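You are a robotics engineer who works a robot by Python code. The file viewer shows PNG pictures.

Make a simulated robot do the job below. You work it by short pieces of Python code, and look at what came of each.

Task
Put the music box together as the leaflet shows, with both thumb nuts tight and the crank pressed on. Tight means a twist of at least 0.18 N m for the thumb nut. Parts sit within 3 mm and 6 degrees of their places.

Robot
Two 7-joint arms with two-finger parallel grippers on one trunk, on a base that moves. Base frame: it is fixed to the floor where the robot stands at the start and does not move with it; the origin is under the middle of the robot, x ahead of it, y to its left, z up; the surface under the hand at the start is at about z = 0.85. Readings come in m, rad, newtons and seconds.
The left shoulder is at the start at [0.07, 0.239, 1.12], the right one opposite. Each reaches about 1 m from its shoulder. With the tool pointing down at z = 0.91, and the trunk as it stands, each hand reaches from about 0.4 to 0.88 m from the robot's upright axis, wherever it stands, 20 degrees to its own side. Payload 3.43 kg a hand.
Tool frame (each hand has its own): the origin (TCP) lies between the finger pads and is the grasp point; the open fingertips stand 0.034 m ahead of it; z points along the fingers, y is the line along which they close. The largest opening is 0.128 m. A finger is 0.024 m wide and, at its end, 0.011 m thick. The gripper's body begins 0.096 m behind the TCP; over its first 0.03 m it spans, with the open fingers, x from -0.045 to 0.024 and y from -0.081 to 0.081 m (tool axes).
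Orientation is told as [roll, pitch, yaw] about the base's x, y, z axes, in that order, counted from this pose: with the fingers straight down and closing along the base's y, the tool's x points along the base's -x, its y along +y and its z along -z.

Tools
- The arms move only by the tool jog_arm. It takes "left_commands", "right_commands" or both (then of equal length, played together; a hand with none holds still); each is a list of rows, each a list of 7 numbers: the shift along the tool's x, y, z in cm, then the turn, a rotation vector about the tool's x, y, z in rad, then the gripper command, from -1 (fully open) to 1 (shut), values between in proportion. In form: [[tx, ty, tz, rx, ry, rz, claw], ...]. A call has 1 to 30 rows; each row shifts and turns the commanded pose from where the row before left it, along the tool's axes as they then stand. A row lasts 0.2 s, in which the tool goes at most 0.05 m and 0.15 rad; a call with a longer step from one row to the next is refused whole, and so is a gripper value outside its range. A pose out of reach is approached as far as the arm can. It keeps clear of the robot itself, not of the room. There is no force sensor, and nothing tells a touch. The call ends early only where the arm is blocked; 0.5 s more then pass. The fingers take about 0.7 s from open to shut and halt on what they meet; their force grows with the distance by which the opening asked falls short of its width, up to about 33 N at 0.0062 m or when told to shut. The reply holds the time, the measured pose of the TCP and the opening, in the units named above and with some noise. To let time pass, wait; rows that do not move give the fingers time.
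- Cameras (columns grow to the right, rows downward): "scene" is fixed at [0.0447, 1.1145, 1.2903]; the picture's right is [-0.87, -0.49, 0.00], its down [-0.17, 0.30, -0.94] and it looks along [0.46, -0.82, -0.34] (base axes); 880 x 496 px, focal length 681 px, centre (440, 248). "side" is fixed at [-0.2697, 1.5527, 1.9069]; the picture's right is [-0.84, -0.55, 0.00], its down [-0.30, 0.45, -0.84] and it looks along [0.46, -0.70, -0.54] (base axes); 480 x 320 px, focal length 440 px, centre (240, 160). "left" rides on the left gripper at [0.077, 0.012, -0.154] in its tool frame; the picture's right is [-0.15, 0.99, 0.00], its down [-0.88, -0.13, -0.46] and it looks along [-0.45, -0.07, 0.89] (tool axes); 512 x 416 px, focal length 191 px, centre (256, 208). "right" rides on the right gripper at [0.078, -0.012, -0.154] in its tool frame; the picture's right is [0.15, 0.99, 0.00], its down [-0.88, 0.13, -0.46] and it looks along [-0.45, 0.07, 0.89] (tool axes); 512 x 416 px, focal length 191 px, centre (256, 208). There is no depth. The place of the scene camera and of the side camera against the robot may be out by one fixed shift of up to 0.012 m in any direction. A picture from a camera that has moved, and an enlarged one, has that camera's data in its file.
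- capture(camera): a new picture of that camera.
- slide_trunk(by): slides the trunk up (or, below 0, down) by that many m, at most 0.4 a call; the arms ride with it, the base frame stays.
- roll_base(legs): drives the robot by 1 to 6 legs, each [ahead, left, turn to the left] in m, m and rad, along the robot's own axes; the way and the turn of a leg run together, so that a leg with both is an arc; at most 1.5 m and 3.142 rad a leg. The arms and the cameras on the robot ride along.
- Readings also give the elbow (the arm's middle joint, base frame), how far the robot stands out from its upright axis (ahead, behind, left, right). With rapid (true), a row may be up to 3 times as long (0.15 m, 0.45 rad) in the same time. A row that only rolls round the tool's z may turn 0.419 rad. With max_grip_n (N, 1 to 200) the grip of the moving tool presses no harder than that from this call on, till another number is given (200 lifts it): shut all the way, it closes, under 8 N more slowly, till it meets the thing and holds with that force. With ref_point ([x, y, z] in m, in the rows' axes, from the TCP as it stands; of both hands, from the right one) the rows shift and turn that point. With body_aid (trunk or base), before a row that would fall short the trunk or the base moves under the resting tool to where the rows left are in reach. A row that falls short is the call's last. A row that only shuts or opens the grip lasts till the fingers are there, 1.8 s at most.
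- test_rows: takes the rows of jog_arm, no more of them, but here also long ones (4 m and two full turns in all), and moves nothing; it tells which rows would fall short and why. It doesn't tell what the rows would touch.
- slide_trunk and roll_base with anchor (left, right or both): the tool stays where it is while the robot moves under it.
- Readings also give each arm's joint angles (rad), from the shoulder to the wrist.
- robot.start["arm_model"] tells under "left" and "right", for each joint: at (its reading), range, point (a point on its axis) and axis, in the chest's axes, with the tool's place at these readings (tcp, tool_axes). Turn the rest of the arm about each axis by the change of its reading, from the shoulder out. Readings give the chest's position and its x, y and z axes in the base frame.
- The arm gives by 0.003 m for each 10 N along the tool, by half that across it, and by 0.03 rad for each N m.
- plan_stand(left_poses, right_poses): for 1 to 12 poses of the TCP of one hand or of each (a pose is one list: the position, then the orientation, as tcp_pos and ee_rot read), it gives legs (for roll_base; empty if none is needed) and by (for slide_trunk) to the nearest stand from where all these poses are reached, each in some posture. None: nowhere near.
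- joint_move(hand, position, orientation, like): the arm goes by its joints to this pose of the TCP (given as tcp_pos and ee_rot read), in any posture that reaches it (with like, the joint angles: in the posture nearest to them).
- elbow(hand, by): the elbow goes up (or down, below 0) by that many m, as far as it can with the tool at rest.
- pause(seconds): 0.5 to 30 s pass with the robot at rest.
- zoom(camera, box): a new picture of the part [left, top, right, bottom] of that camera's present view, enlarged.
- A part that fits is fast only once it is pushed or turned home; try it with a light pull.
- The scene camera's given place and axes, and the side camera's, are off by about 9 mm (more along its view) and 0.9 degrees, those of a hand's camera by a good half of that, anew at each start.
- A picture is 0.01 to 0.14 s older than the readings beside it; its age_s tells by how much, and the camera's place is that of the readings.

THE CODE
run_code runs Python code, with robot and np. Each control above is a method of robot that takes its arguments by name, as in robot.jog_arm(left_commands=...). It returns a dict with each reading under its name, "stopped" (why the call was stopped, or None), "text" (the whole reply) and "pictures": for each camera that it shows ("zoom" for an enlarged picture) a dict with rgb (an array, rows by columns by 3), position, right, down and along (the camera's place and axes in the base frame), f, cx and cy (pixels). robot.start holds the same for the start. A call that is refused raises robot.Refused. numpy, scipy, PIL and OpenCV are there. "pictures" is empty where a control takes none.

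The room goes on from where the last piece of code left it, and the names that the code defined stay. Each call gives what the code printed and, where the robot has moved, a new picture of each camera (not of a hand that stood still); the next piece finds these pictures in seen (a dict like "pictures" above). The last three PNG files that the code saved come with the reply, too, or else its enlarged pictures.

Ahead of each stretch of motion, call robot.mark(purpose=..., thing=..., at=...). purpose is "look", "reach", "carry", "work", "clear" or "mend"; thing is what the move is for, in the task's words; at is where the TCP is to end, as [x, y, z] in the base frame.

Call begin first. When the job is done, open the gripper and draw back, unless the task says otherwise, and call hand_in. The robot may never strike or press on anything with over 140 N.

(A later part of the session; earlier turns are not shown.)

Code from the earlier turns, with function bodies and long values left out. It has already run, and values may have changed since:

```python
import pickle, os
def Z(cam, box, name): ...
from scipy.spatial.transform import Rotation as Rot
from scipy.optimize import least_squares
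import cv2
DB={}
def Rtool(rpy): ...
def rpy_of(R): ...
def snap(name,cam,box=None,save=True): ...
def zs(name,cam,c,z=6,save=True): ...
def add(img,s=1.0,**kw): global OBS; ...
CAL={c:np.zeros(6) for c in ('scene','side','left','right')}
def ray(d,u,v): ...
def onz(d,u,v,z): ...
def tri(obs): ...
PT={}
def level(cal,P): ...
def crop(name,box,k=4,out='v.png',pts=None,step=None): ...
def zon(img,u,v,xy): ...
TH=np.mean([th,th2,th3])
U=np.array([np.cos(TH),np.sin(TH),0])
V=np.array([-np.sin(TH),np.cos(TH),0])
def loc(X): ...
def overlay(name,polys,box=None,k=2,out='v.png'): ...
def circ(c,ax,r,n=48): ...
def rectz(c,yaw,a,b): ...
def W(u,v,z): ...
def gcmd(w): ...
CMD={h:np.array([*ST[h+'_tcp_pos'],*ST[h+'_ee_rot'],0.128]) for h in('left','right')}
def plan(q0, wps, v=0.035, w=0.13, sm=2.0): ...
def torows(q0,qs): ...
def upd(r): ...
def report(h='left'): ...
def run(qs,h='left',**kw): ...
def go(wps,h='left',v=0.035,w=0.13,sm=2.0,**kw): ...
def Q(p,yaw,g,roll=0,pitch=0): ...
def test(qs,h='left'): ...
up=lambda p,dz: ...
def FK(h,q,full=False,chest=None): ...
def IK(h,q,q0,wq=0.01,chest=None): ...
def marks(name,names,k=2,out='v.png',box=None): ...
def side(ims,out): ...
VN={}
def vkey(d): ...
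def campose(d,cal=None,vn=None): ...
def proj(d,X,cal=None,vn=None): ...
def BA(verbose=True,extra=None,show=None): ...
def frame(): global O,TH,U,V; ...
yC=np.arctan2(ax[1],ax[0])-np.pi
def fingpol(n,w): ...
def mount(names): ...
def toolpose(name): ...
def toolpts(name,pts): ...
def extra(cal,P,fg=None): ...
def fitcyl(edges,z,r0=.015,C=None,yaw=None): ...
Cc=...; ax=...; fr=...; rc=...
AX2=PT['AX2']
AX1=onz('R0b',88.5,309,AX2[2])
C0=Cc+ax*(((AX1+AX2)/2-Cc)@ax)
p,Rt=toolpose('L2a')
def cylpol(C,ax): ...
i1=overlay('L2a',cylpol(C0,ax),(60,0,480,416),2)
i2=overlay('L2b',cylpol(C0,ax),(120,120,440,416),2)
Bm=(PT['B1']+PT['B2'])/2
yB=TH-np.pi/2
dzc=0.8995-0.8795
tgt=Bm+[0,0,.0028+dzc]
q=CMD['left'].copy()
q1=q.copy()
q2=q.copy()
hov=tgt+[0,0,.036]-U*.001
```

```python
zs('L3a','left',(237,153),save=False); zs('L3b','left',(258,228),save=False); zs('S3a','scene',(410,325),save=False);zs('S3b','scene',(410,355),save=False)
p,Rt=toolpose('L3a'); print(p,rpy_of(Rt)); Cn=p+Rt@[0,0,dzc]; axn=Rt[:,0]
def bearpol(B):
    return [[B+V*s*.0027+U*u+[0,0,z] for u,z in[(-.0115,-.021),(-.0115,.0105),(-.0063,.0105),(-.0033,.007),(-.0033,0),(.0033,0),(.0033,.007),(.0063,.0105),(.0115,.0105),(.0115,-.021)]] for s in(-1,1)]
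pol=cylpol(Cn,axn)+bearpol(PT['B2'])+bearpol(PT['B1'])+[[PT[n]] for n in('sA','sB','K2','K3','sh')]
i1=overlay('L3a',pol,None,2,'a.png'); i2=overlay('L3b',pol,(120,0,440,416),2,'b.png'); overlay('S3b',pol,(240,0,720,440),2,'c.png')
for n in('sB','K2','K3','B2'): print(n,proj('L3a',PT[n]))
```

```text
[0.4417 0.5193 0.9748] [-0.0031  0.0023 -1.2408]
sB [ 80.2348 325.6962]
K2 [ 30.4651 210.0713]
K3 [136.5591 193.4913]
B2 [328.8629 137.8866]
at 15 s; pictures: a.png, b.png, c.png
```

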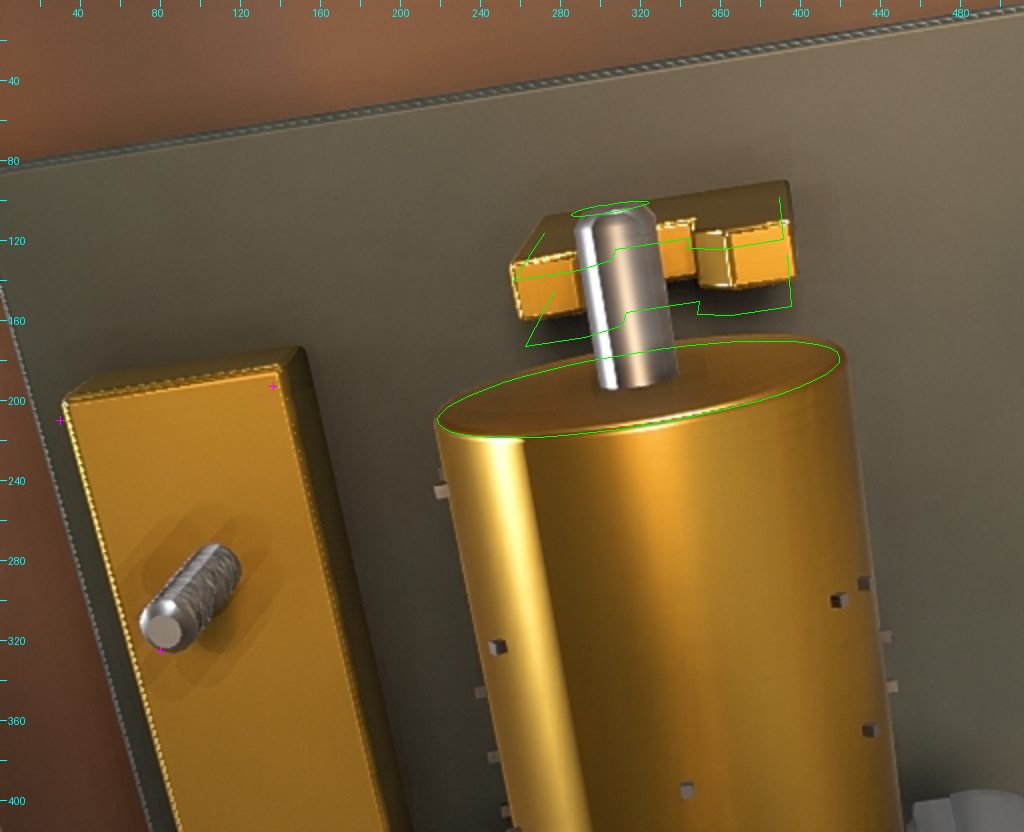

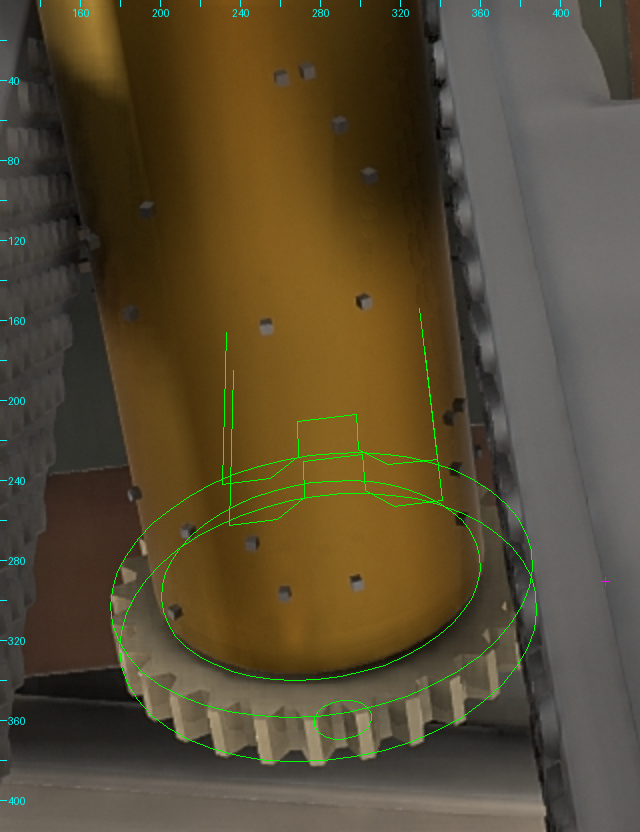

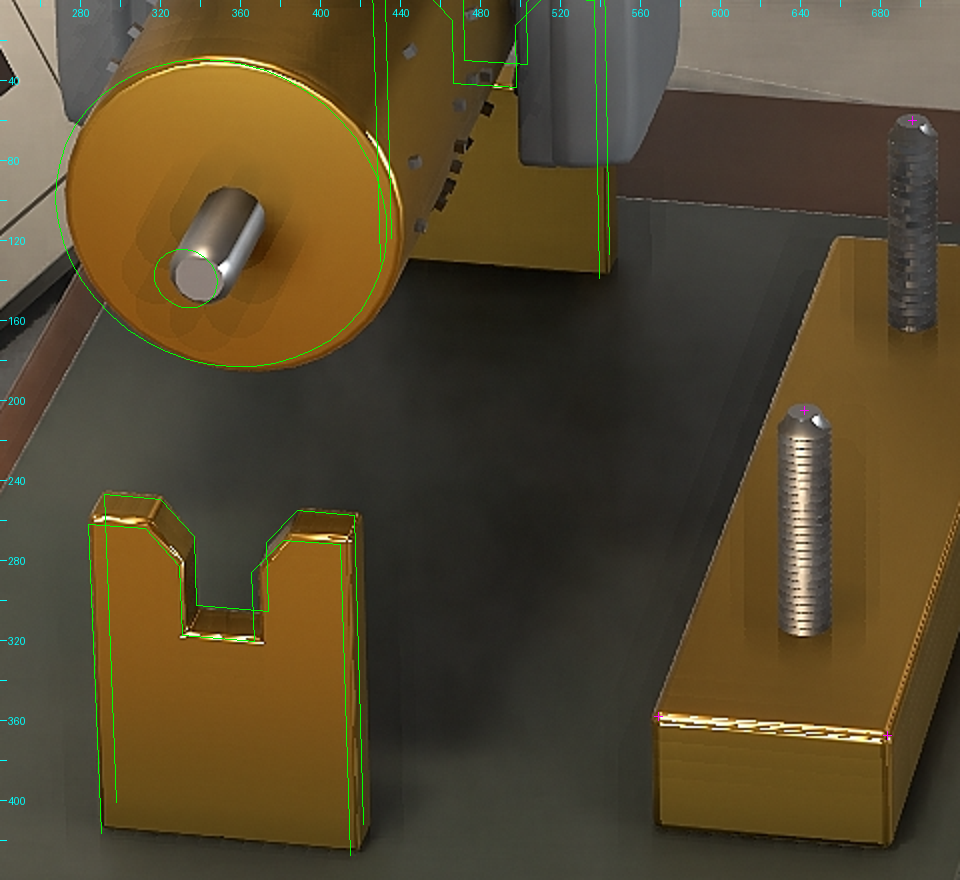

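```python
add('L3a',sB=(82.5,315.5),K2=(32.5,200.5),K3=(140,184))
add('L3a',1.5,B2=(327.5,126))
SV=[0.0006,0.0012]
MT,MR=mount(['L0a','L1a','L2a','L3a'])
BA(extra=extra,show=['sA','sB','B1','B2','sh','N1','N2','H1','H2','HB','KN']); frame()
def truetool(name):
    d=DB[name]; campose(d); vn=VN.get(vkey(d),np.zeros(6)); Rc=d['_R']@Rot.from_rotvec(vn[3:]).as_matrix(); c=d['position']+d['_R']@vn[:3]
    Rt=Rc@MR.T; return c-Rt@MT,Rt
p,Rt=truetool('L3a'); print(p,rpy_of(Rt),CMD['left'])
Cn=p+Rt@[0,0,dzc]; axn=Rt[:,0]
print('cyl',loc(Cn),'ends',loc(Cn+axn*.0566),loc(Cn-axn*.0566))
print('axle end by two cams',loc(tri([('L3a',307,105),('S3b',339.5,138.5)])),loc(Cn+axn*.065))
pol=cylpol(Cn,axn)+bearpol(PT['B2'])+bearpol(PT['B1'])+[[PT[n]] for n in('sA','sB','K2','K3','sh')]
i1=overlay('L3a',pol,(0,60,512,416),2,'a.png'); overlay('S3b',pol,(240,0,720,440),2,'c.png')
```

```text
[[ 0.0766  0.0124 -0.1535]
 [ 0.0773  0.0114 -0.1533]
 [ 0.077   0.0123 -0.1529]
 [ 0.0776  0.0136 -0.1543]]
[array([ 0.05, -1.43, -0.7 ]), array([ 0.32, -0.75, -0.48]), array([-1.4 ,  1.27,  1.73]), array([ 1.03,  0.91, -0.54])]
scene [-0.014   0.0037  0.015   0.0057 -0.0001  0.0096] sd [0.0016 0.0018 0.0021 0.0017 0.0018 0.0025]
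side [ 0.0019 -0.0035  0.0065 -0.0062 -0.0003  0.0054] sd [0.0039 0.0041 0.0049 0.0023 0.0022 0.0033]
left [-0.0006 -0.0049 -0.0032 -0.0004 -0.0028 -0.0058] sd [0.0005 0.0005 0.0006 0.002  0.0019 0.002 ]
right [-0.0003  0.005  -0.0014  0.0044  0.0062  0.002 ] sd [0.0015 0.0023 0.0017 0.0038 0.0029 0.0023]
B1 [0.4611 0.4642 0.9149] sd [0.0005 0.0005 0.0008]
B2 [0.424  0.5716 0.9148] sd [0.0005 0.0005 0.0008]
H1 [0.6341 0.0568 0.8666] sd [0.001  0.0013 0.0009]
H2 [0.6583 0.1118 0.8667] sd [0.0009 0.0011 0.0009]
HB [0.618  0.3424 0.8694] sd [0.0007 0.0006 0.0009]
KN [0.6381 0.3074 0.8822] sd [0.0008 0.0007 0.0009]
N1 [0.4236 0.2212 0.8757] sd [0.0005 0.0007 0.0007]
N2 [0.4163 0.2907 0.8758] sd [0.0004 0.0006 0.0007]
sA [0.4053 0.4765 0.9279] sd [0.0004 0.0005 0.0007]
sB [0.3858 0.5333 0.9279] sd [0.0005 0.0005 0.0008]
sh [0.4836 0.4784 0.9538] sd [0.0005 0.0005 0.0007]
 view left [0.3789 0.4585 1.2334] [ 0.35 -0.42 -0.05  0.08  1.6  -0.52]
 view left [0.3952 0.5755 1.298 ] [ 0.44 -0.08 -0.29  0.24 -0.67  0.59]
 view left [0.4287 0.5959 1.1282] [ 0.03  1.23 -0.   -0.73 -0.13  0.05]
 view left [0.5167 0.3331 1.0503] [-0.21  0.14  0.4  -0.17 -0.1  -0.24]
 view right [0.3642 0.0013 1.3618] [-0.01  0.16 -0.06  0.19  0.26  0.09]
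rms 0.6800732986022265
  out ('D0a', 'sh', 188, 35, 1.0) [ 0.0587 -2.5736]
  out ('D0a', 'P2', 288, 256, 1.0) [-0.6485  2.7626]
  out ('S0c', 'AX2', 283, 361, 1.5) [ 0.3769 -2.2528]
TH [18.9358 18.9146 19.0465 18.8797 19.0388] O [0.3956 0.5049 0.9279] B1 [ 0.0487 -0.0598  0.9149] B2 [0.0485 0.0538 0.9148] sh [ 0.0746 -0.0537  0.9538]
[0.4416 0.5178 0.9752] [-0.0035  0.0012 -1.2412] [ 0.4417  0.5175  0.9742  0.      0.     -1.2386  0.    ]
cyl [ 0.0476 -0.0027  0.9552] ends [0.0477 0.0539 0.9553] [ 0.0475 -0.0593  0.9551]
axle end by two cams [0.0478 0.062  0.9537] [0.0477 0.0623 0.9553]
at 15 s; pictures: a.png, c.png
```

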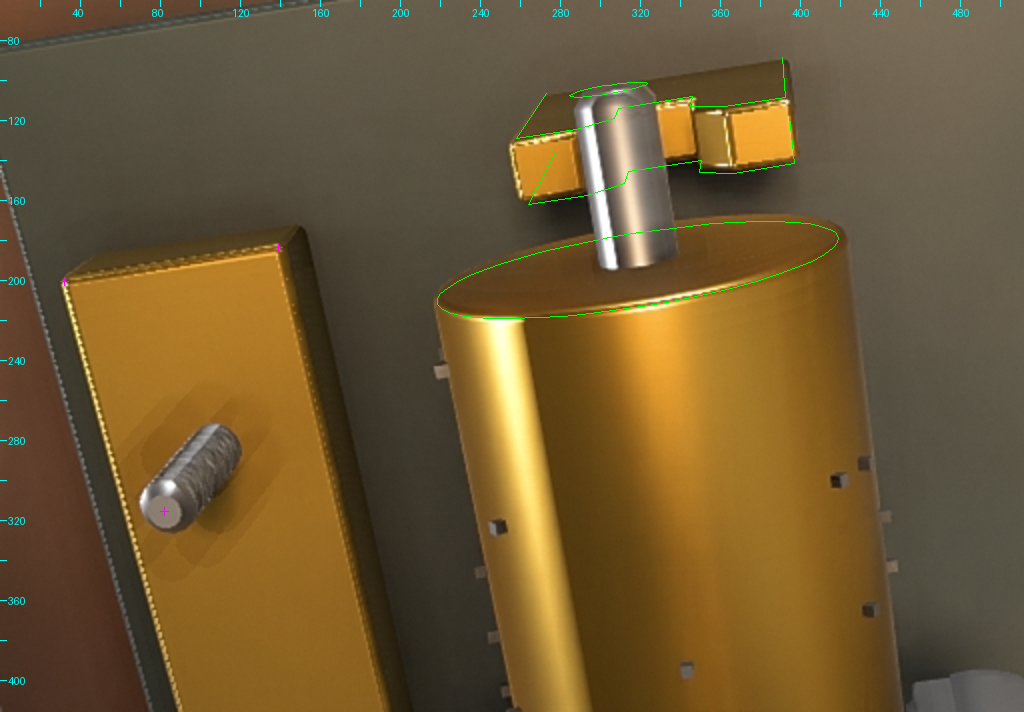

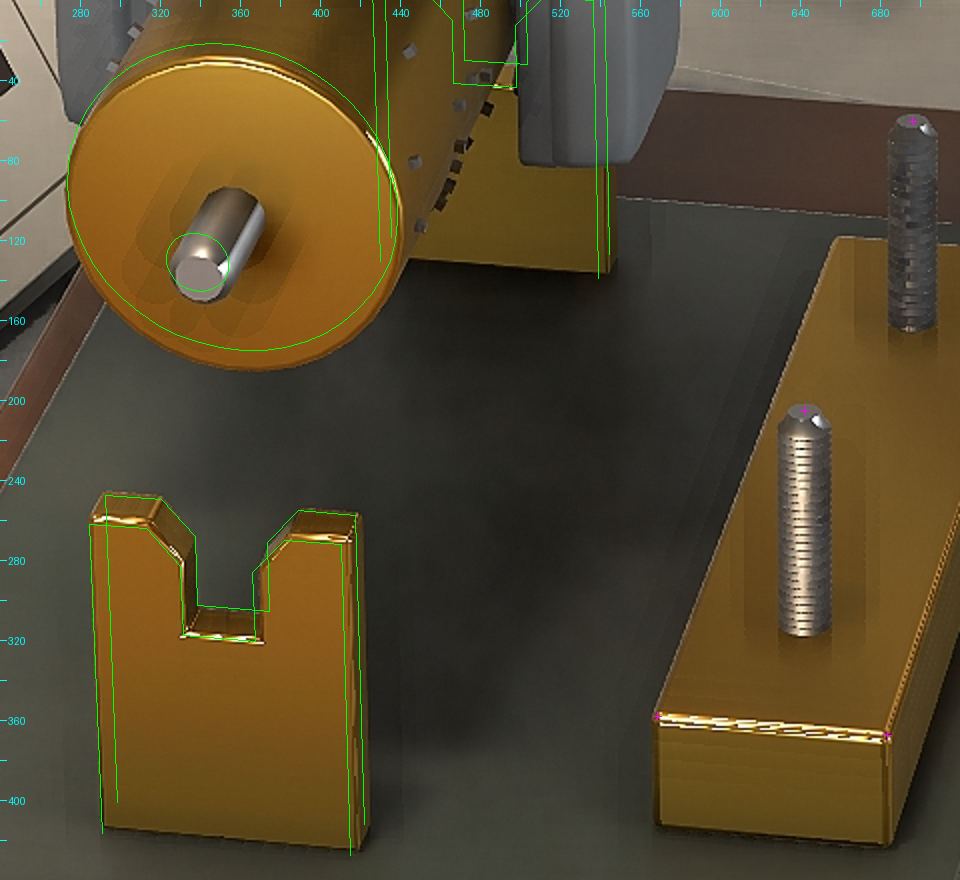

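```python
q=CMD['left'].copy(); q1=q.copy(); q1[2]-=.020; q1[:3]-=V*.0002
q2=q1.copy(); q2[2]=q[2]-.027; q2[:3]+=U*.0008
q3=q2.copy(); q3[2]=q[2]-.0362
r=go([(q1,.008),(q2,.005),(q3,.004)],sm=1)
zs('L4a','left',(237,153),save=False); zs('S4b','scene',(410,350),save=False)
Cn=Bm=(PT['B1']+PT['B2'])/2+[0,0,.0028]
pol=cylpol(Cn,V)[:3]
i1=overlay('L4a',pol,(0,60,512,416),2,'a.png'); overlay('S4b',pol,(240,0,720,460),2,'c.png')
```

```text
left t 16.8 meas [ 0.4424  0.5164  0.9395 -0.003   0.001  -1.242 ] err mm [-0.1 -1.1  1.5] mrad [-3.   1.  -3.4] w 0.032 j [1.471, 1.482, -1.319, 2.037, 1.63, -1.712, -0.684] stop None
at 17 s; pictures: scene, left, side, a.png, c.png
```

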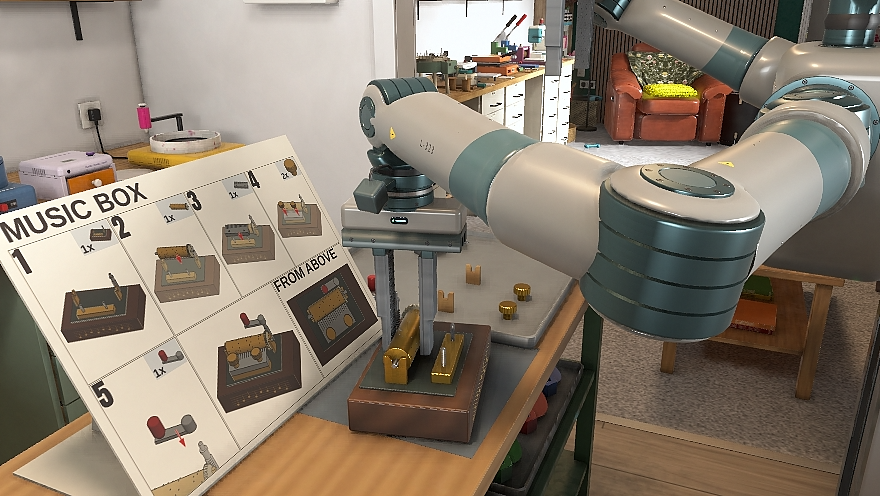

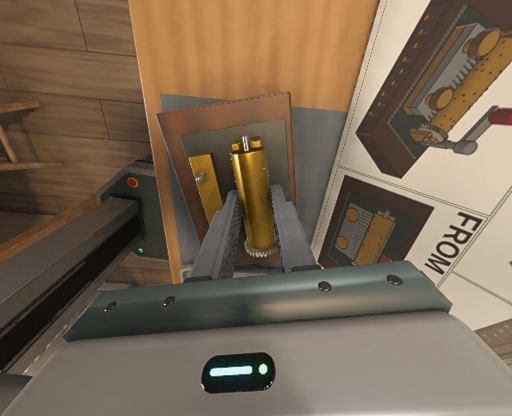

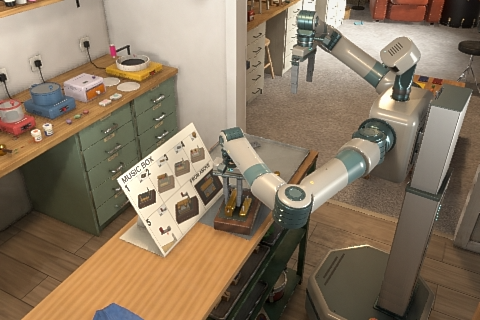

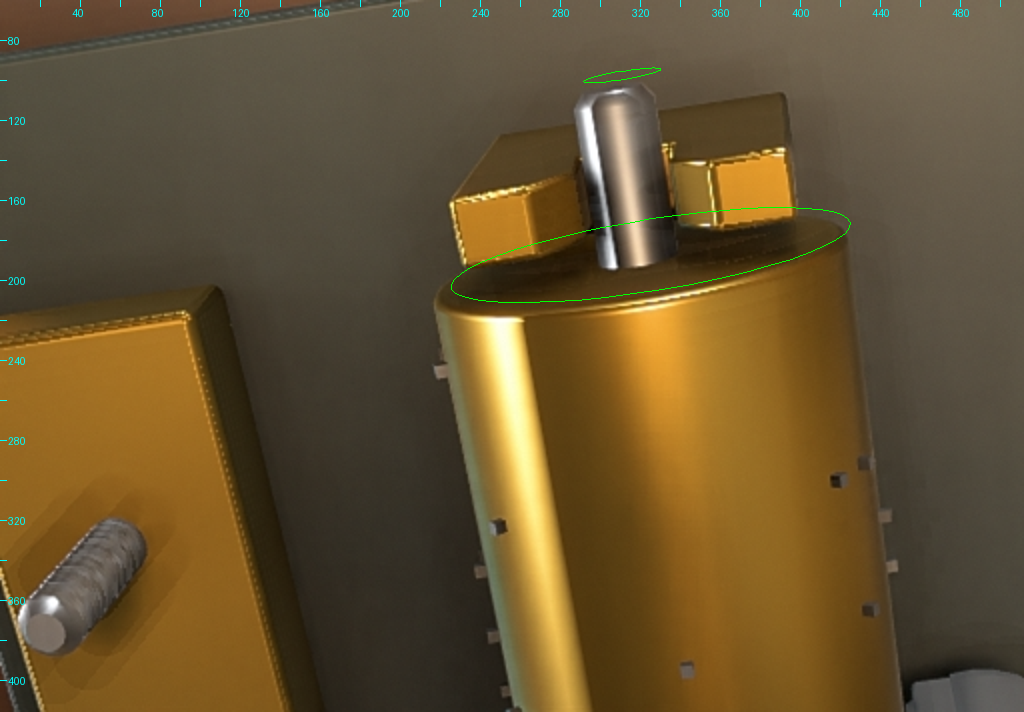

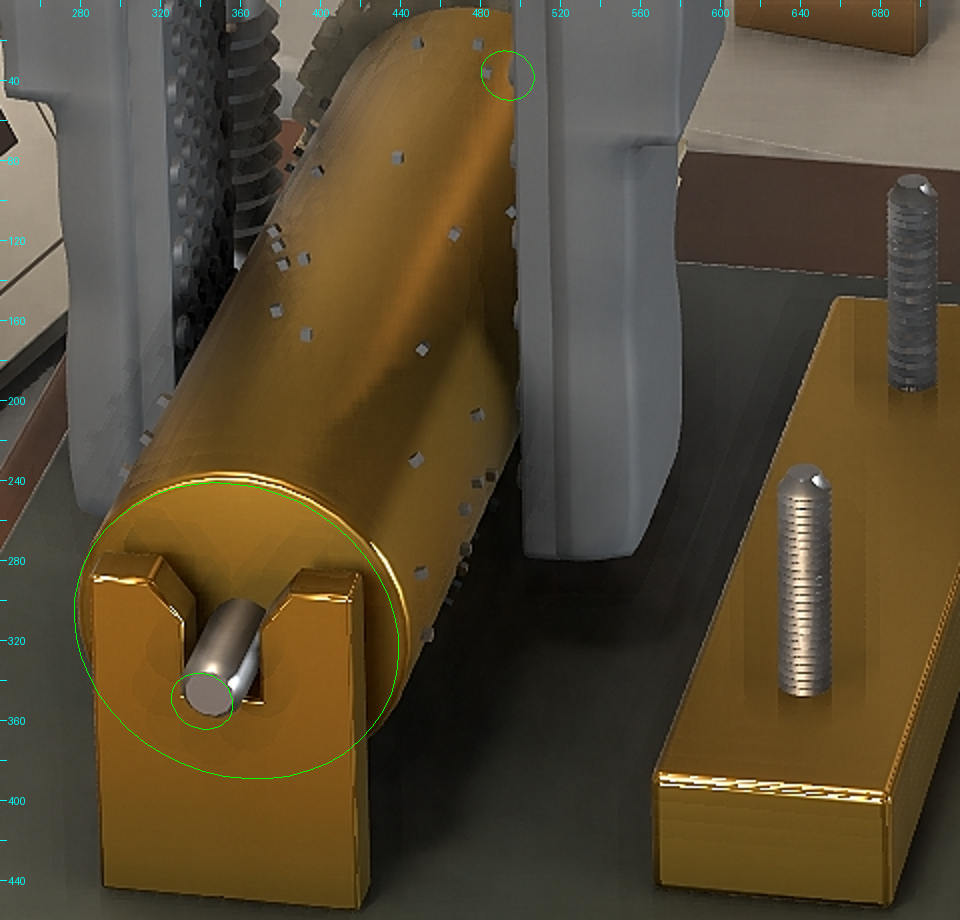

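```python
Hc=(PT['H1']+PT['H2'])/2; yH=np.arctan2(*(PT['H2']-PT['H1'])[[1,0]])-np.pi/2
c_top=onz('S0c',145,68,Hc[2]); print('comb bottom',zon('S0c',145,103.5,c_top),Hc,np.degrees(yH))
q=CMD['left'].copy()
robot.mark(purpose='clear',thing='cylinder',at=[float(q[0]),float(q[1]),1.01])
q1=q.copy(); q1[2]-=.0006; q1[6]=.032
q2=q1.copy(); q2[6]=.042
q3=q2.copy(); q3[2]=1.0
a=np.vstack([[q1,q2],plan(q2,[(q3,.025)],sm=1)])
r=run(a)
robot.mark(purpose='reach',thing='comb',at=[float(Hc[0]),float(Hc[1]),.893])
q4=q3.copy(); q4[2]=1.015; q4[1]-=.02
r=go([q4,(Q([.53,.30,1.015],-.8,.09),.045),(Q([Hc[0]-.01,Hc[1]+.02,.97],yH,.116),.045),(Q([*Hc[:2],.925],yH,.116),.03),(Q([*Hc[:2],.896],yH,.116),.015)])
```

```text
comb bottom [0.6554 0.1326 0.8554] [0.6462 0.0843 0.8666] -23.72812738381215
left t 18.6 meas [ 0.441   0.5172  1.      0.002  -0.004  -1.243 ] err mm [-1.5 -0.3  0. ] mrad [ 2.  -4.  -4.4] w 0.0417 j [1.552, 1.456, -1.225, 2.009, 1.705, -1.862, -0.67] stop None
left t 23.0 meas [ 0.6463  0.0826  0.8964  0.003   0.004  -0.414 ] err mm [ 0.1 -1.7  0.4] mrad [3.  4.  0.1] w 0.116 j [1.571, 0.403, -1.536, 1.564, 1.566, -1.606, 0.745] stop None
at 23 s; pictures: scene, left, side
```

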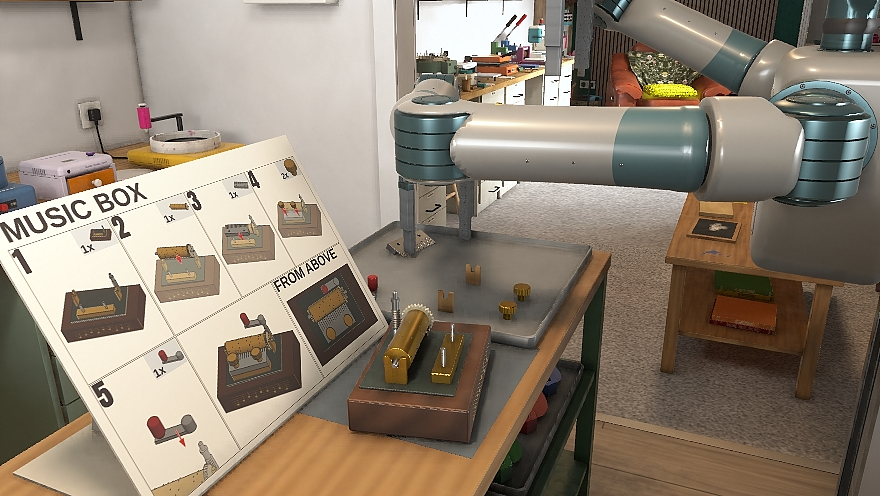

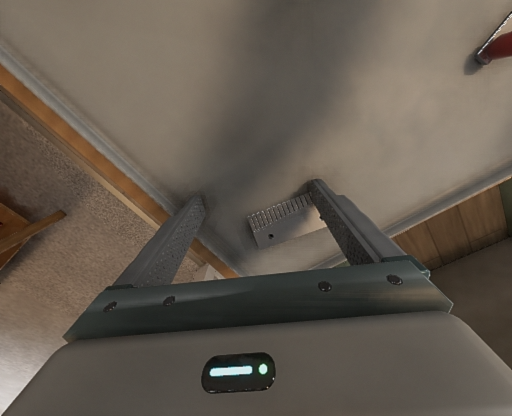

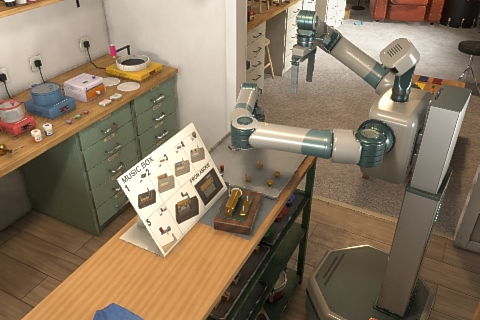

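```python
zs('S5a','scene',(430,235)); zs('L5a','left',(290,210),4); zs('D5a','side',(245,155))
print(r['text'])
```

```text
clock: 23.0
left_tcp_pos: [0.6463, 0.0826, 0.8964]
left_ee_rot: [0.003, 0.004, -0.414]
left_grip_width: 0.116
left_joint angles: [1.571, 0.403, -1.536, 1.564, 1.566, -1.606, 0.745]
left_elbow: [0.4777, 0.375, 1.1217]
right_tcp_pos: [0.4422, 0.0103, 1.2077]
right_ee_rot: [-0.003, 0.003, 0.0]
right_grip_width: 0.1279
right_joint angles: [1.941, 0.182, -1.094, 1.735, -1.079, 2.007, -1.388]
right_elbow: [0.4622, -0.2905, 1.2904]
left joints allow a turn about the tool's z of: [3.665, -2.269]
trunk travel left (down, up): [-0.6, 0.34]
robot x, y, heading: [0.001, -0.0005, 0.001]
stands out: [0.697, 0.299, 0.448, 0.359]
chest position: [0.0055, 0.0015, 1.1221]
chest axes: [[1.0, 0.0, -0.0045], [0.0, 1.0, -0.0004], [0.0045, 0.0004, 1.0]]
at 23 s; pictures: S5a.png, L5a.png, D5a.png
```

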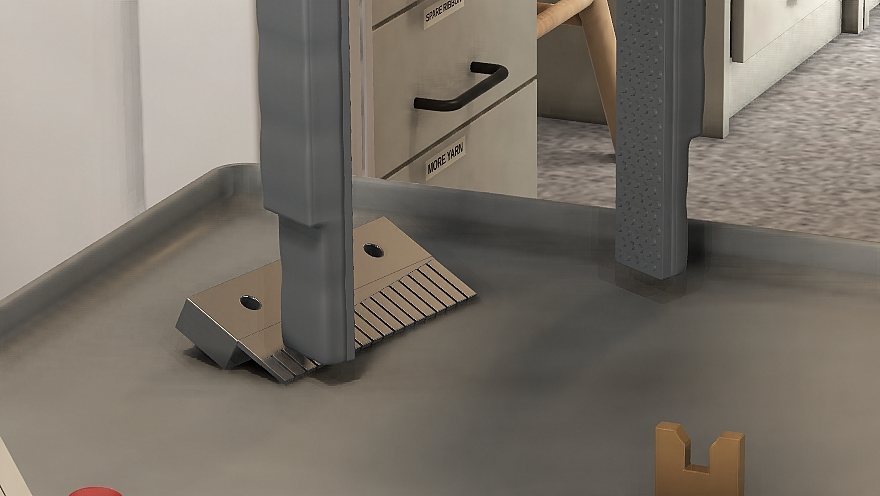

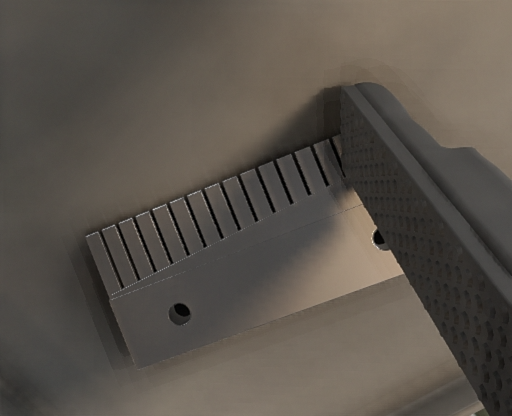

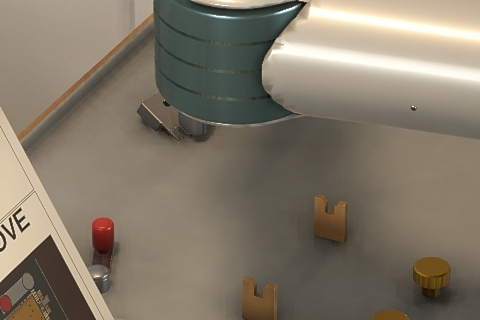

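```python
q=CMD['left'].copy(); q1=q.copy(); q1[2]+=.012; q2=q.copy(); q2[2]=.925
robot.mark(purpose='mend',thing='comb',at=[float(x) for x in q2[:3]])
r=go([(q1,.005),(q2,.01)],sm=1)
zs('S6a','scene',(430,235)); zs('L6a','left',(290,215),5)
```

```text
left t 24.6 meas [ 0.6454  0.0848  0.9257  0.001   0.002  -0.414 ] err mm [-0.8  0.5  0.7] mrad [1.  2.  0.1] w 0.116 j [1.606, 0.403, -1.511, 1.559, 1.599, -1.644, 0.744] stop None
at 25 s; pictures: scene, left, side, S6a.png, L6a.png
```

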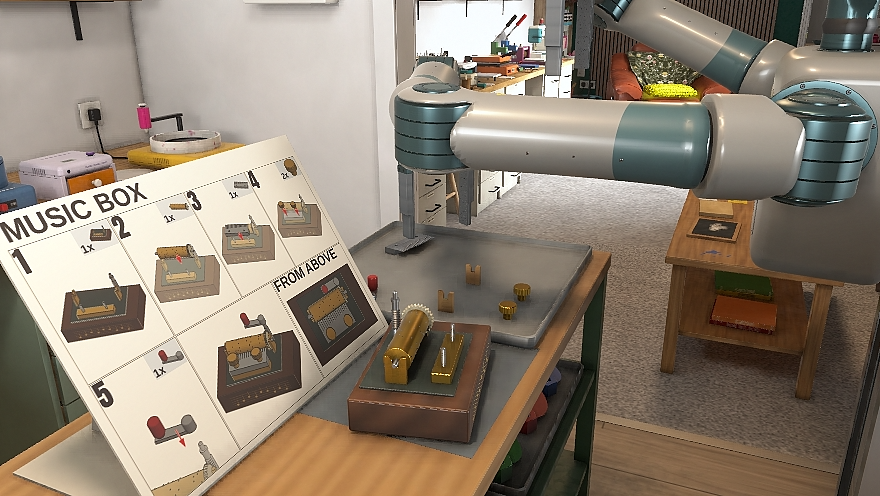

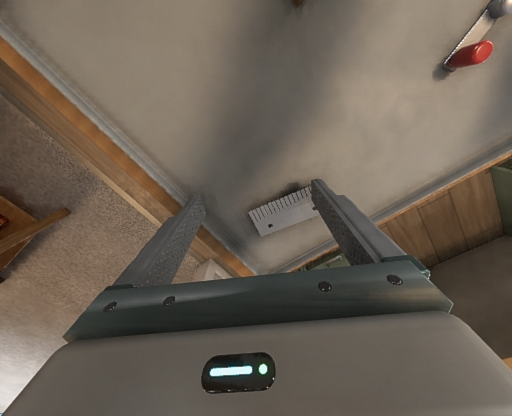

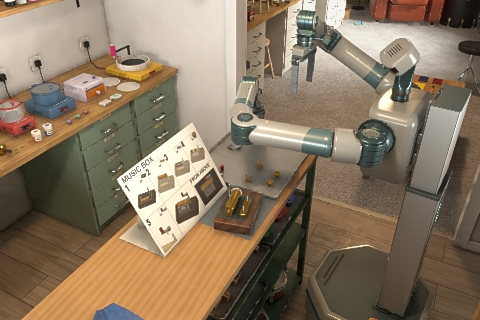

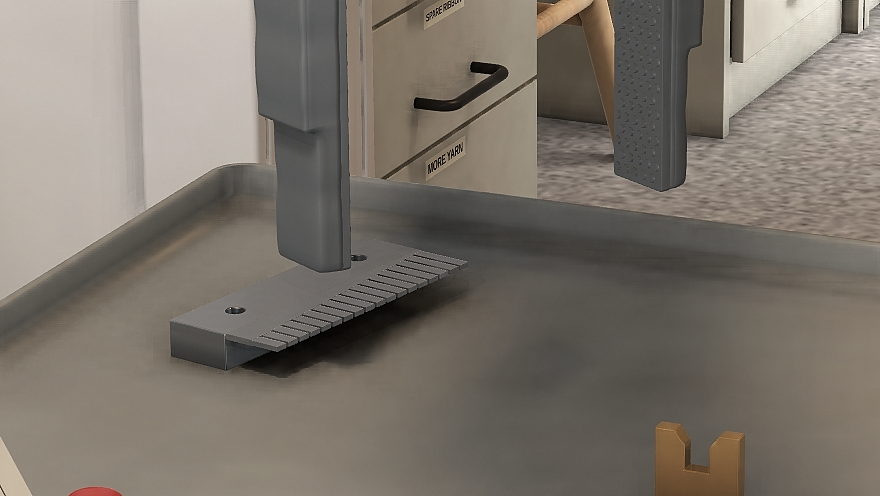

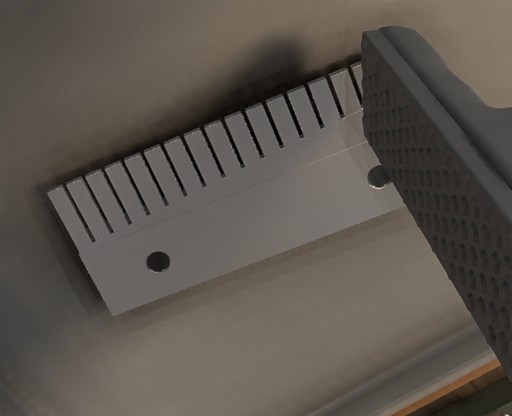

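```python
zc=PT['H1'][2]
h1=onz('L6a',158.3,262,zc); h2=onz('L6a',379.5,177.5,zc); print(h1,h2,np.linalg.norm(h1-h2))
print(onz('S6a',356,258,zc),onz('S6a',235,310.5,zc), tri([('L6a',158.3,262),('S6a',356,258)]),tri([('L6a',379.5,177.5),('S6a',235,310.5)]))
for uv in [(112,316),(47,189),(80,250)]: print(onz('L6a',*uv,zc))
Hc2=(h1+h2)/2; yH2=np.arctan2(*(h2-h1)[[1,0]])-np.pi/2; print(Hc2,np.degrees(yH2))
print('rim',onz('S6a',222,168,.868),onz('S6a',2,305,.868),onz('S6a',700,222,.868))
zs('S6b','scene',(420,340))
```

```text
[0.6992 0.0718 0.8666] [0.7066 0.1311 0.8666] 0.059788728823604205
[0.7011 0.0734 0.8666] [0.708  0.1327 0.8666] [0.7009 0.0718 0.8657] [0.708  0.1314 0.8657]
[0.7076 0.0526 0.8666]
[0.6657 0.0588 0.8666]
[0.6853 0.0563 0.8666]
[0.7029 0.1014 0.8666] -7.080584667756716
rim [0.787 0.018 0.868] [0.7713 0.1649 0.868 ] [ 0.6197 -0.0052  0.868 ]
at 25 s; pictures: S6b.png
```

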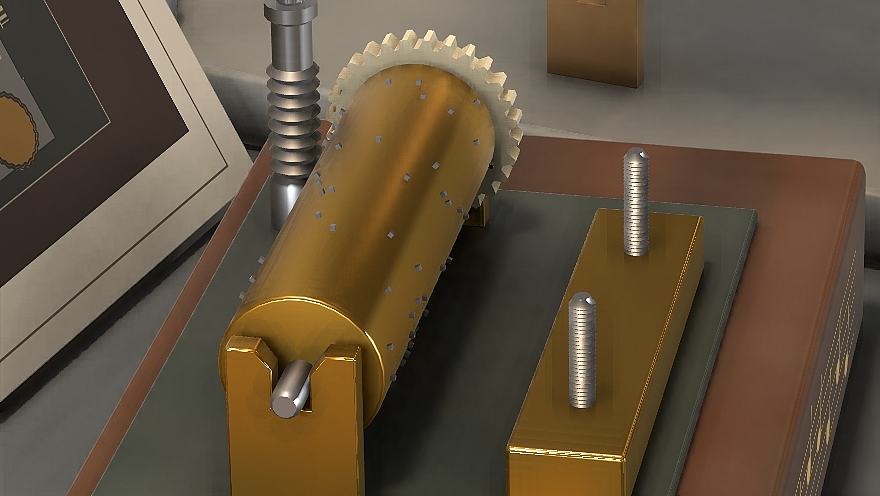

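```python
Hc=Hc2+[.0007,.0003,0]; yH=yH2
robot.mark(purpose='reach',thing='comb',at=[float(Hc[0]),float(Hc[1]),.892])
r=go([(Q([*Hc[:2],.922],yH,.116),.025),(Q([*Hc[:2],.895],yH,.116),.012)],sm=1.5)
zs('L7a','left',(225,200),save=False); zs('L7b','left',(290,192),save=False); zs('S7a','scene',(410,240),save=False)
side([crop('L7a',(0,0,512,416),2,'a.png'),crop('L7b',(0,0,512,416),2,'a.png')],'a.png'); crop('S7a',(200,100,700,400),2,'b.png')
```

```text
left t 26.4 meas [ 0.7031  0.1029  0.8949 -0.002   0.001  -0.125 ] err mm [-0.5  1.2 -0.1] mrad [-2.   1.  -1.4] w 0.116 j [1.566, 0.363, -1.532, 1.335, 1.555, -1.602, 0.846] stop None
at 26 s; pictures: scene, left, side, b.png
```

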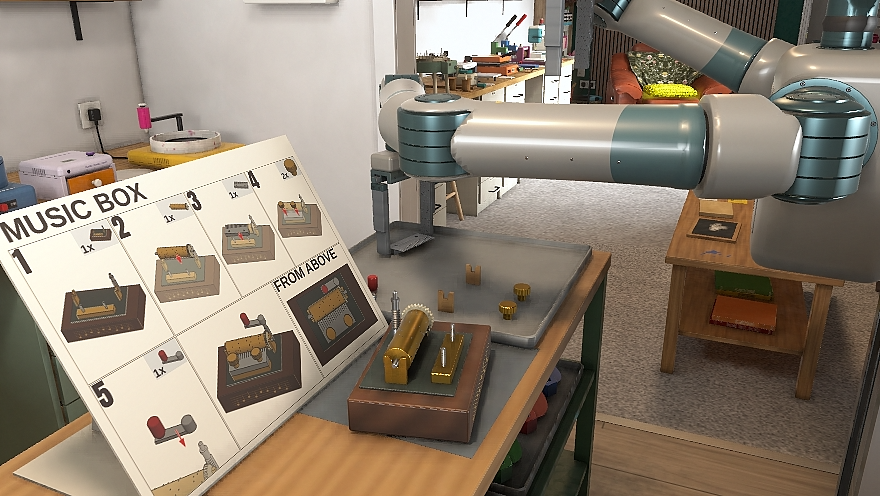

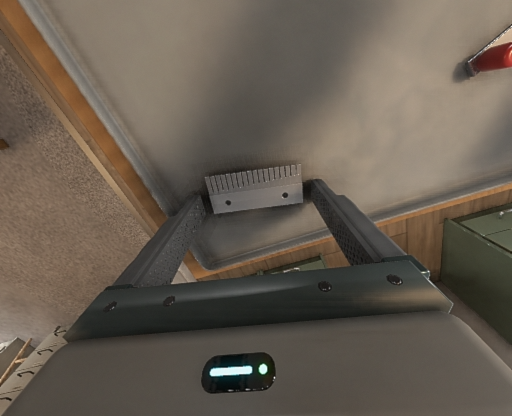

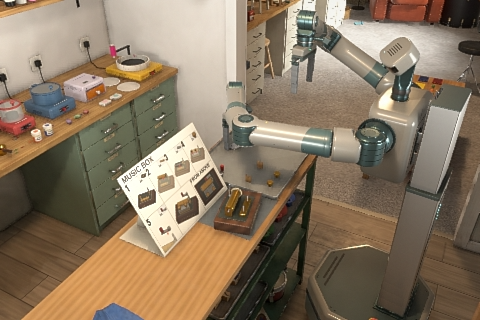

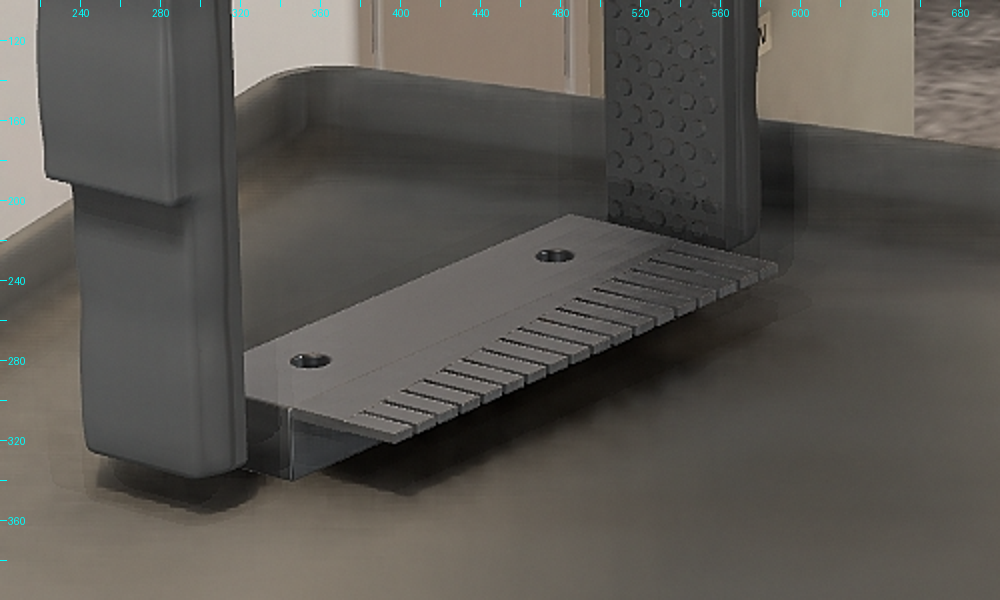

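```python
def intool(name,u,v,zt):
    # point seen by the hand camera on the plane z=zt of the tool frame
    d=DB[name]; cal=CAL['left']; c=MT+MR@cal[:3]; Rc=MR@Rot.from_rotvec(cal[3:]).as_matrix()
    r=Rc@np.array([(u-d['cx'])/d['f'],(v-d['cy'])/d['f'],1]); return c+r*(zt-c[2])/r[2]
def dark(name,guess,rad=28):
    g=DB[name]['rgb'].astype(float).mean(2); u,v=map(int,guess); sub=g[v-rad:v+rad,u-rad:u+rad]
    bg=np.median(np.r_[sub[0],sub[-1],sub[:,0],sub[:,-1]]); m=(np.abs(cv2.GaussianBlur(sub,(3,3),0)-bg)>0.22*bg).astype(np.uint8)
    n,lab,st,ce=cv2.connectedComponentsWithStats(m); k=1+np.argmax(st[1:,4]); hull=cv2.convexHull(np.argwhere(lab==k)[:,::-1].astype(np.int32)); M=cv2.moments(hull)
    return np.array([M['m10']/M['m00']+u-rad+.5,M['m01']/M['m00']+v-rad+.5]),np.sqrt(M['m00']/np.pi)
a,ra=dark('L7a',(275,226)); b,rb=dark('L7b',(228,228)); print(a,ra,b,rb)
for zt in(.028,.029,.030):
    A,B=intool('L7a',*a,zt),intool('L7b',*b,zt); print(A,B,(A+B)/2,np.linalg.norm(A-B))
side([crop('L7a',(100,40,400,340),2,'a.png',pts=[a]),crop('L7b',(140,30,440,330),2,'a.png',pts=[b])],'b.png')
```

```text
[276.5732 225.2098] 16.750825790718842 [227.2256 228.4196] 17.908020837886276
[ 0.0009 -0.0292  0.028 ] [0.001  0.0307 0.028 ] [0.001  0.0008 0.028 ] 0.059937206340873656
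[ 0.0005 -0.0294  0.029 ] [0.0005 0.0308 0.029 ] [0.0005 0.0007 0.029 ] 0.060266331071361534
[ 0.     -0.0297  0.03  ] [0.0001 0.0309 0.03  ] [0.0001 0.0006 0.03  ] 0.06059545580184941
at 26 s; pictures: a.png, b.png
```

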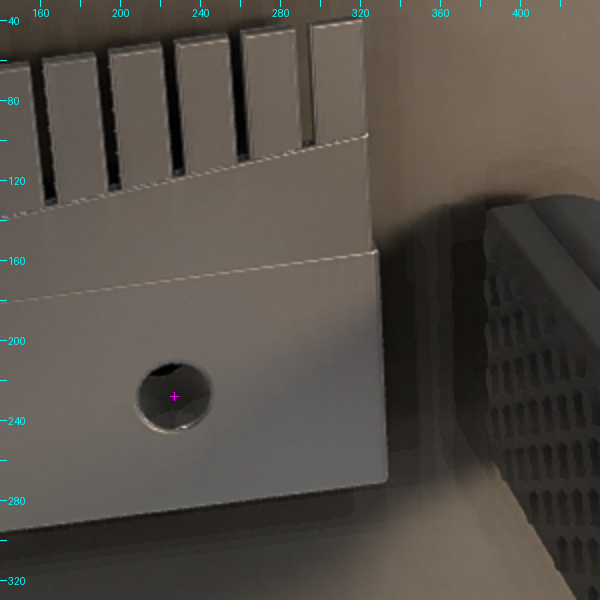

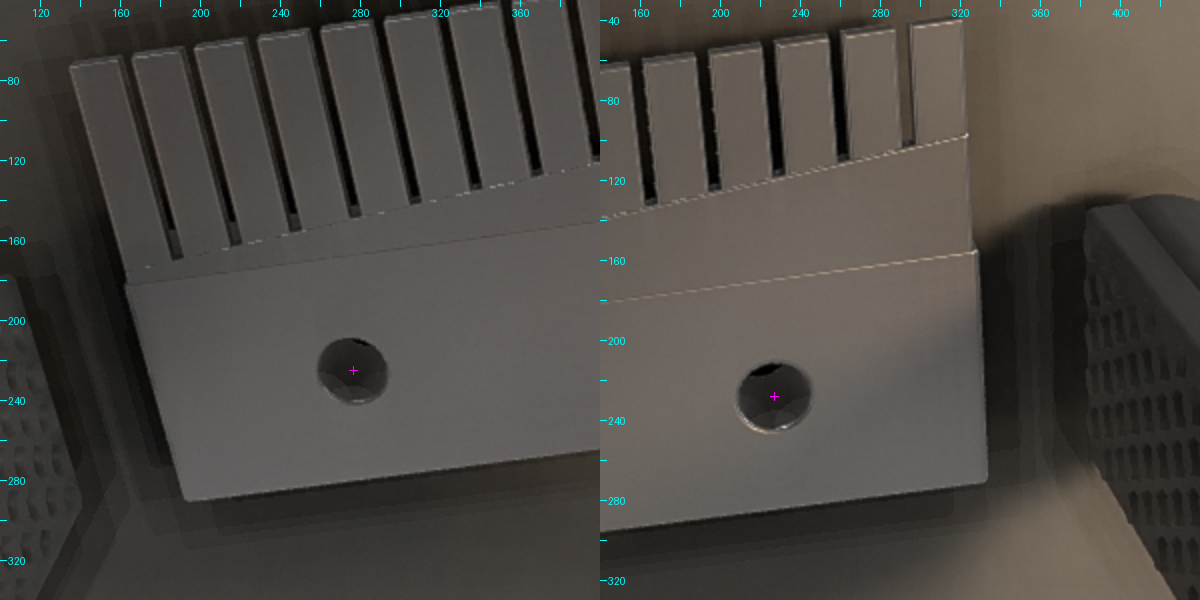

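```python
q=CMD['left'].copy(); Rt=Rtool(q[3:6]); q[:3]+=Rt@[.0009,.0007,.0033]; q[6]=.104
q2=q.copy(); q2[6]=0
r=run([q,q2],max_grip_n=25)
zs('L8a','left',(225,200),save=False); zs('L8b','left',(290,192),save=False); zs('S8a','scene',(410,240),save=False)
a,ra=dark('L8a',(272,232)); b,rb=dark('L8b',(230,234)); print(a,ra,b,rb)
for zt in(.024,.025,.026):
    A,B=intool('L8a',*a,zt),intool('L8b',*b,zt); print(A,B,(A+B)/2,np.linalg.norm(A-B))
side([crop('L8a',(100,40,400,340),2,'b.png',pts=[a]),crop('L8b',(140,30,440,330),2,'b.png',pts=[b])],'b.png'); crop('S8a',(200,100,700,400),2,'c.png')
```

```text
left t 27.5 meas [ 0.7023  0.1034  0.8917 -0.002   0.003  -0.125 ] err mm [-0.5  0.9  0. ] mrad [-2.   3.  -1.4] w 0.0954 j [1.56, 0.365, -1.532, 1.339, 1.552, -1.6, 0.848] stop None
[272.4589 239.4136] 16.807737027574955 [227.4345 242.6785] 17.956834762958085
[ 0.0002 -0.0296  0.024 ] [0.0002 0.0302 0.024 ] [0.0002 0.0003 0.024 ] 0.05973498367304127
[-0.0003 -0.0298  0.025 ] [-0.0003  0.0303  0.025 ] [-0.0003  0.0002  0.025 ] 0.06007036448415276
[-0.0008 -0.03    0.026 ] [-0.0008  0.0304  0.026 ] [-0.0008  0.0002  0.026 ] 0.06040574529526426
at 28 s; pictures: scene, left, side, b.png, c.png
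```

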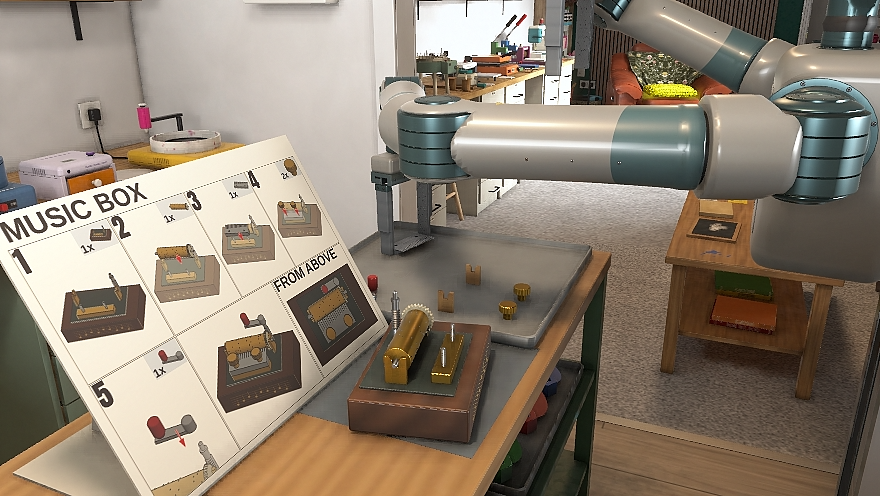

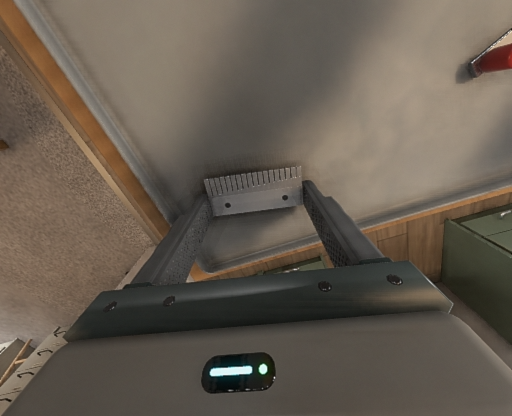

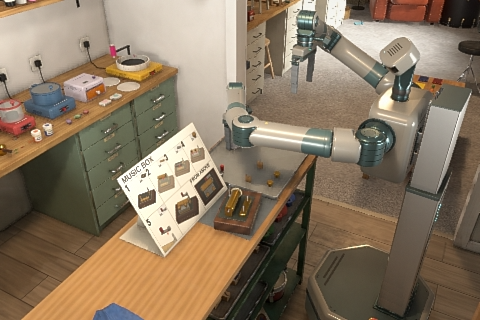

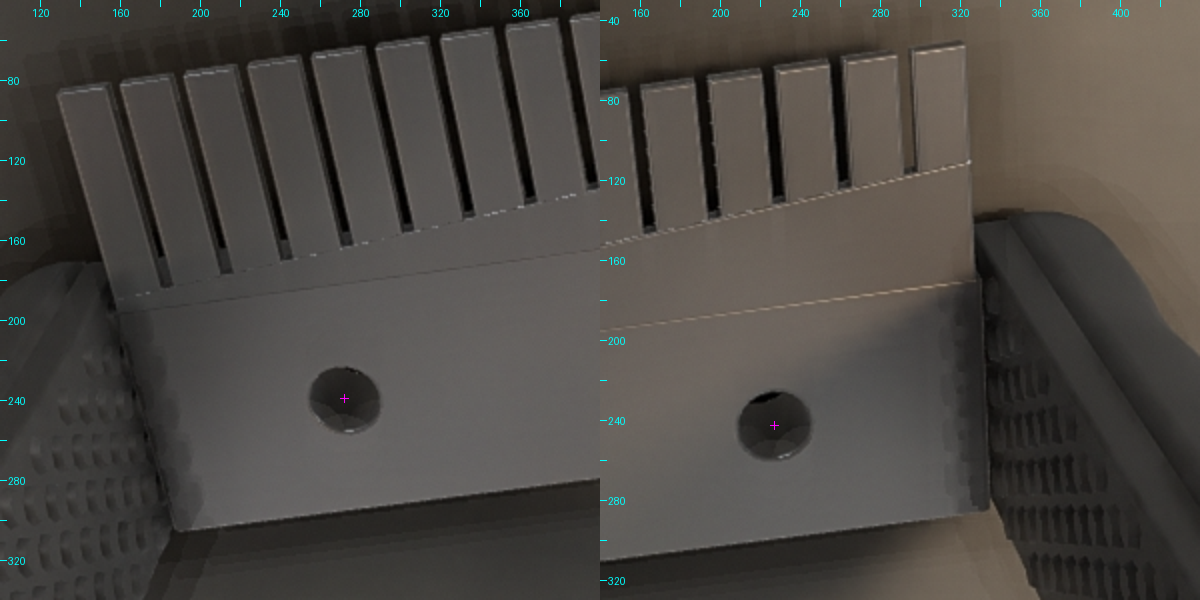

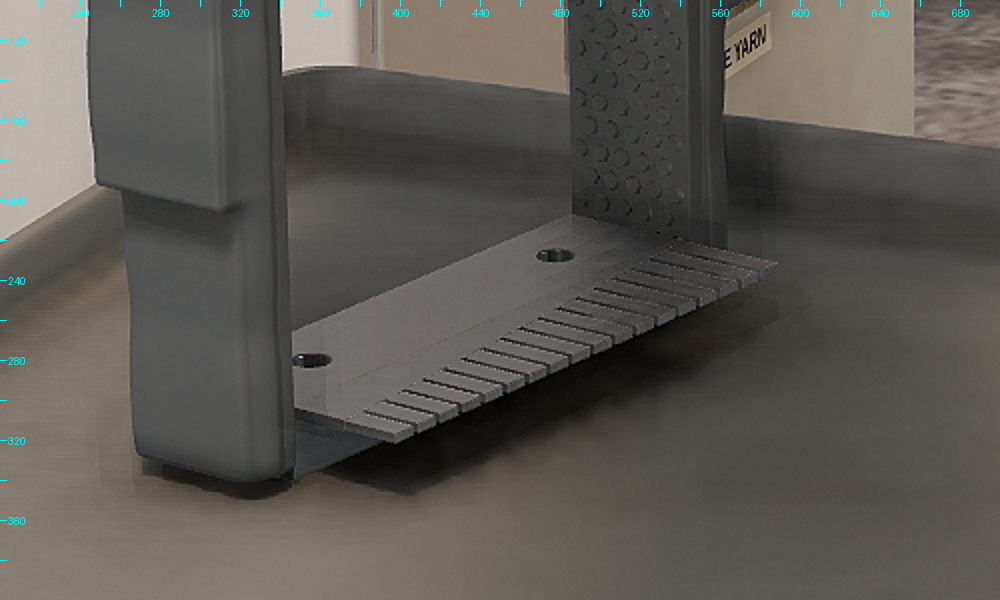

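```python
yK=TH-np.pi; zblk=np.mean([PT[k][2] for k in('K1','K2','K3','K4')]); print(zblk)
tgt=W(0.0002,0,zblk+.0362)
robot.mark(purpose='carry',thing='comb',at=[float(x) for x in tgt])
q=CMD['left'].copy(); q1=q.copy(); q1[2]+=.025
r=go([(q1,.015),Q([.66,.14,.985],yH-.45,0),Q([.51,.29,1.015],-1.5,0),Q([.41,.47,1.015],yK+.25,0),(Q([*tgt[:2],.995],yK,0),.025),(Q([*tgt[:2],.970],yK,0),.012)],w=.145)
zs('L9a','left',(225,200),save=False); zs('L9b','left',(290,192),save=False); zs('S9a','scene',(440,335),save=False)
a,ra=dark('L9a',(272,239)); b,rb=dark('L9b',(228,242)); print(a,ra,b,rb)
crop('S9a',(200,0,700,496),2,'c.png')
```

```text
0.9055525077409426
left t 33.7 meas [ 0.3968  0.5048  0.9713  0.005  -0.002  -2.809 ] err mm [ 1.  -0.2  1.3] mrad [ 5.  -2.   1.6] w 0.0954 j [1.499, 1.56, -1.244, 2.166, 1.714, -1.778, -2.19] stop None
[272.19  230.096] 24.325667070312107 [227.328  241.6909] 18.21642270992309
at 34 s; pictures: scene, left, side, c.png
```

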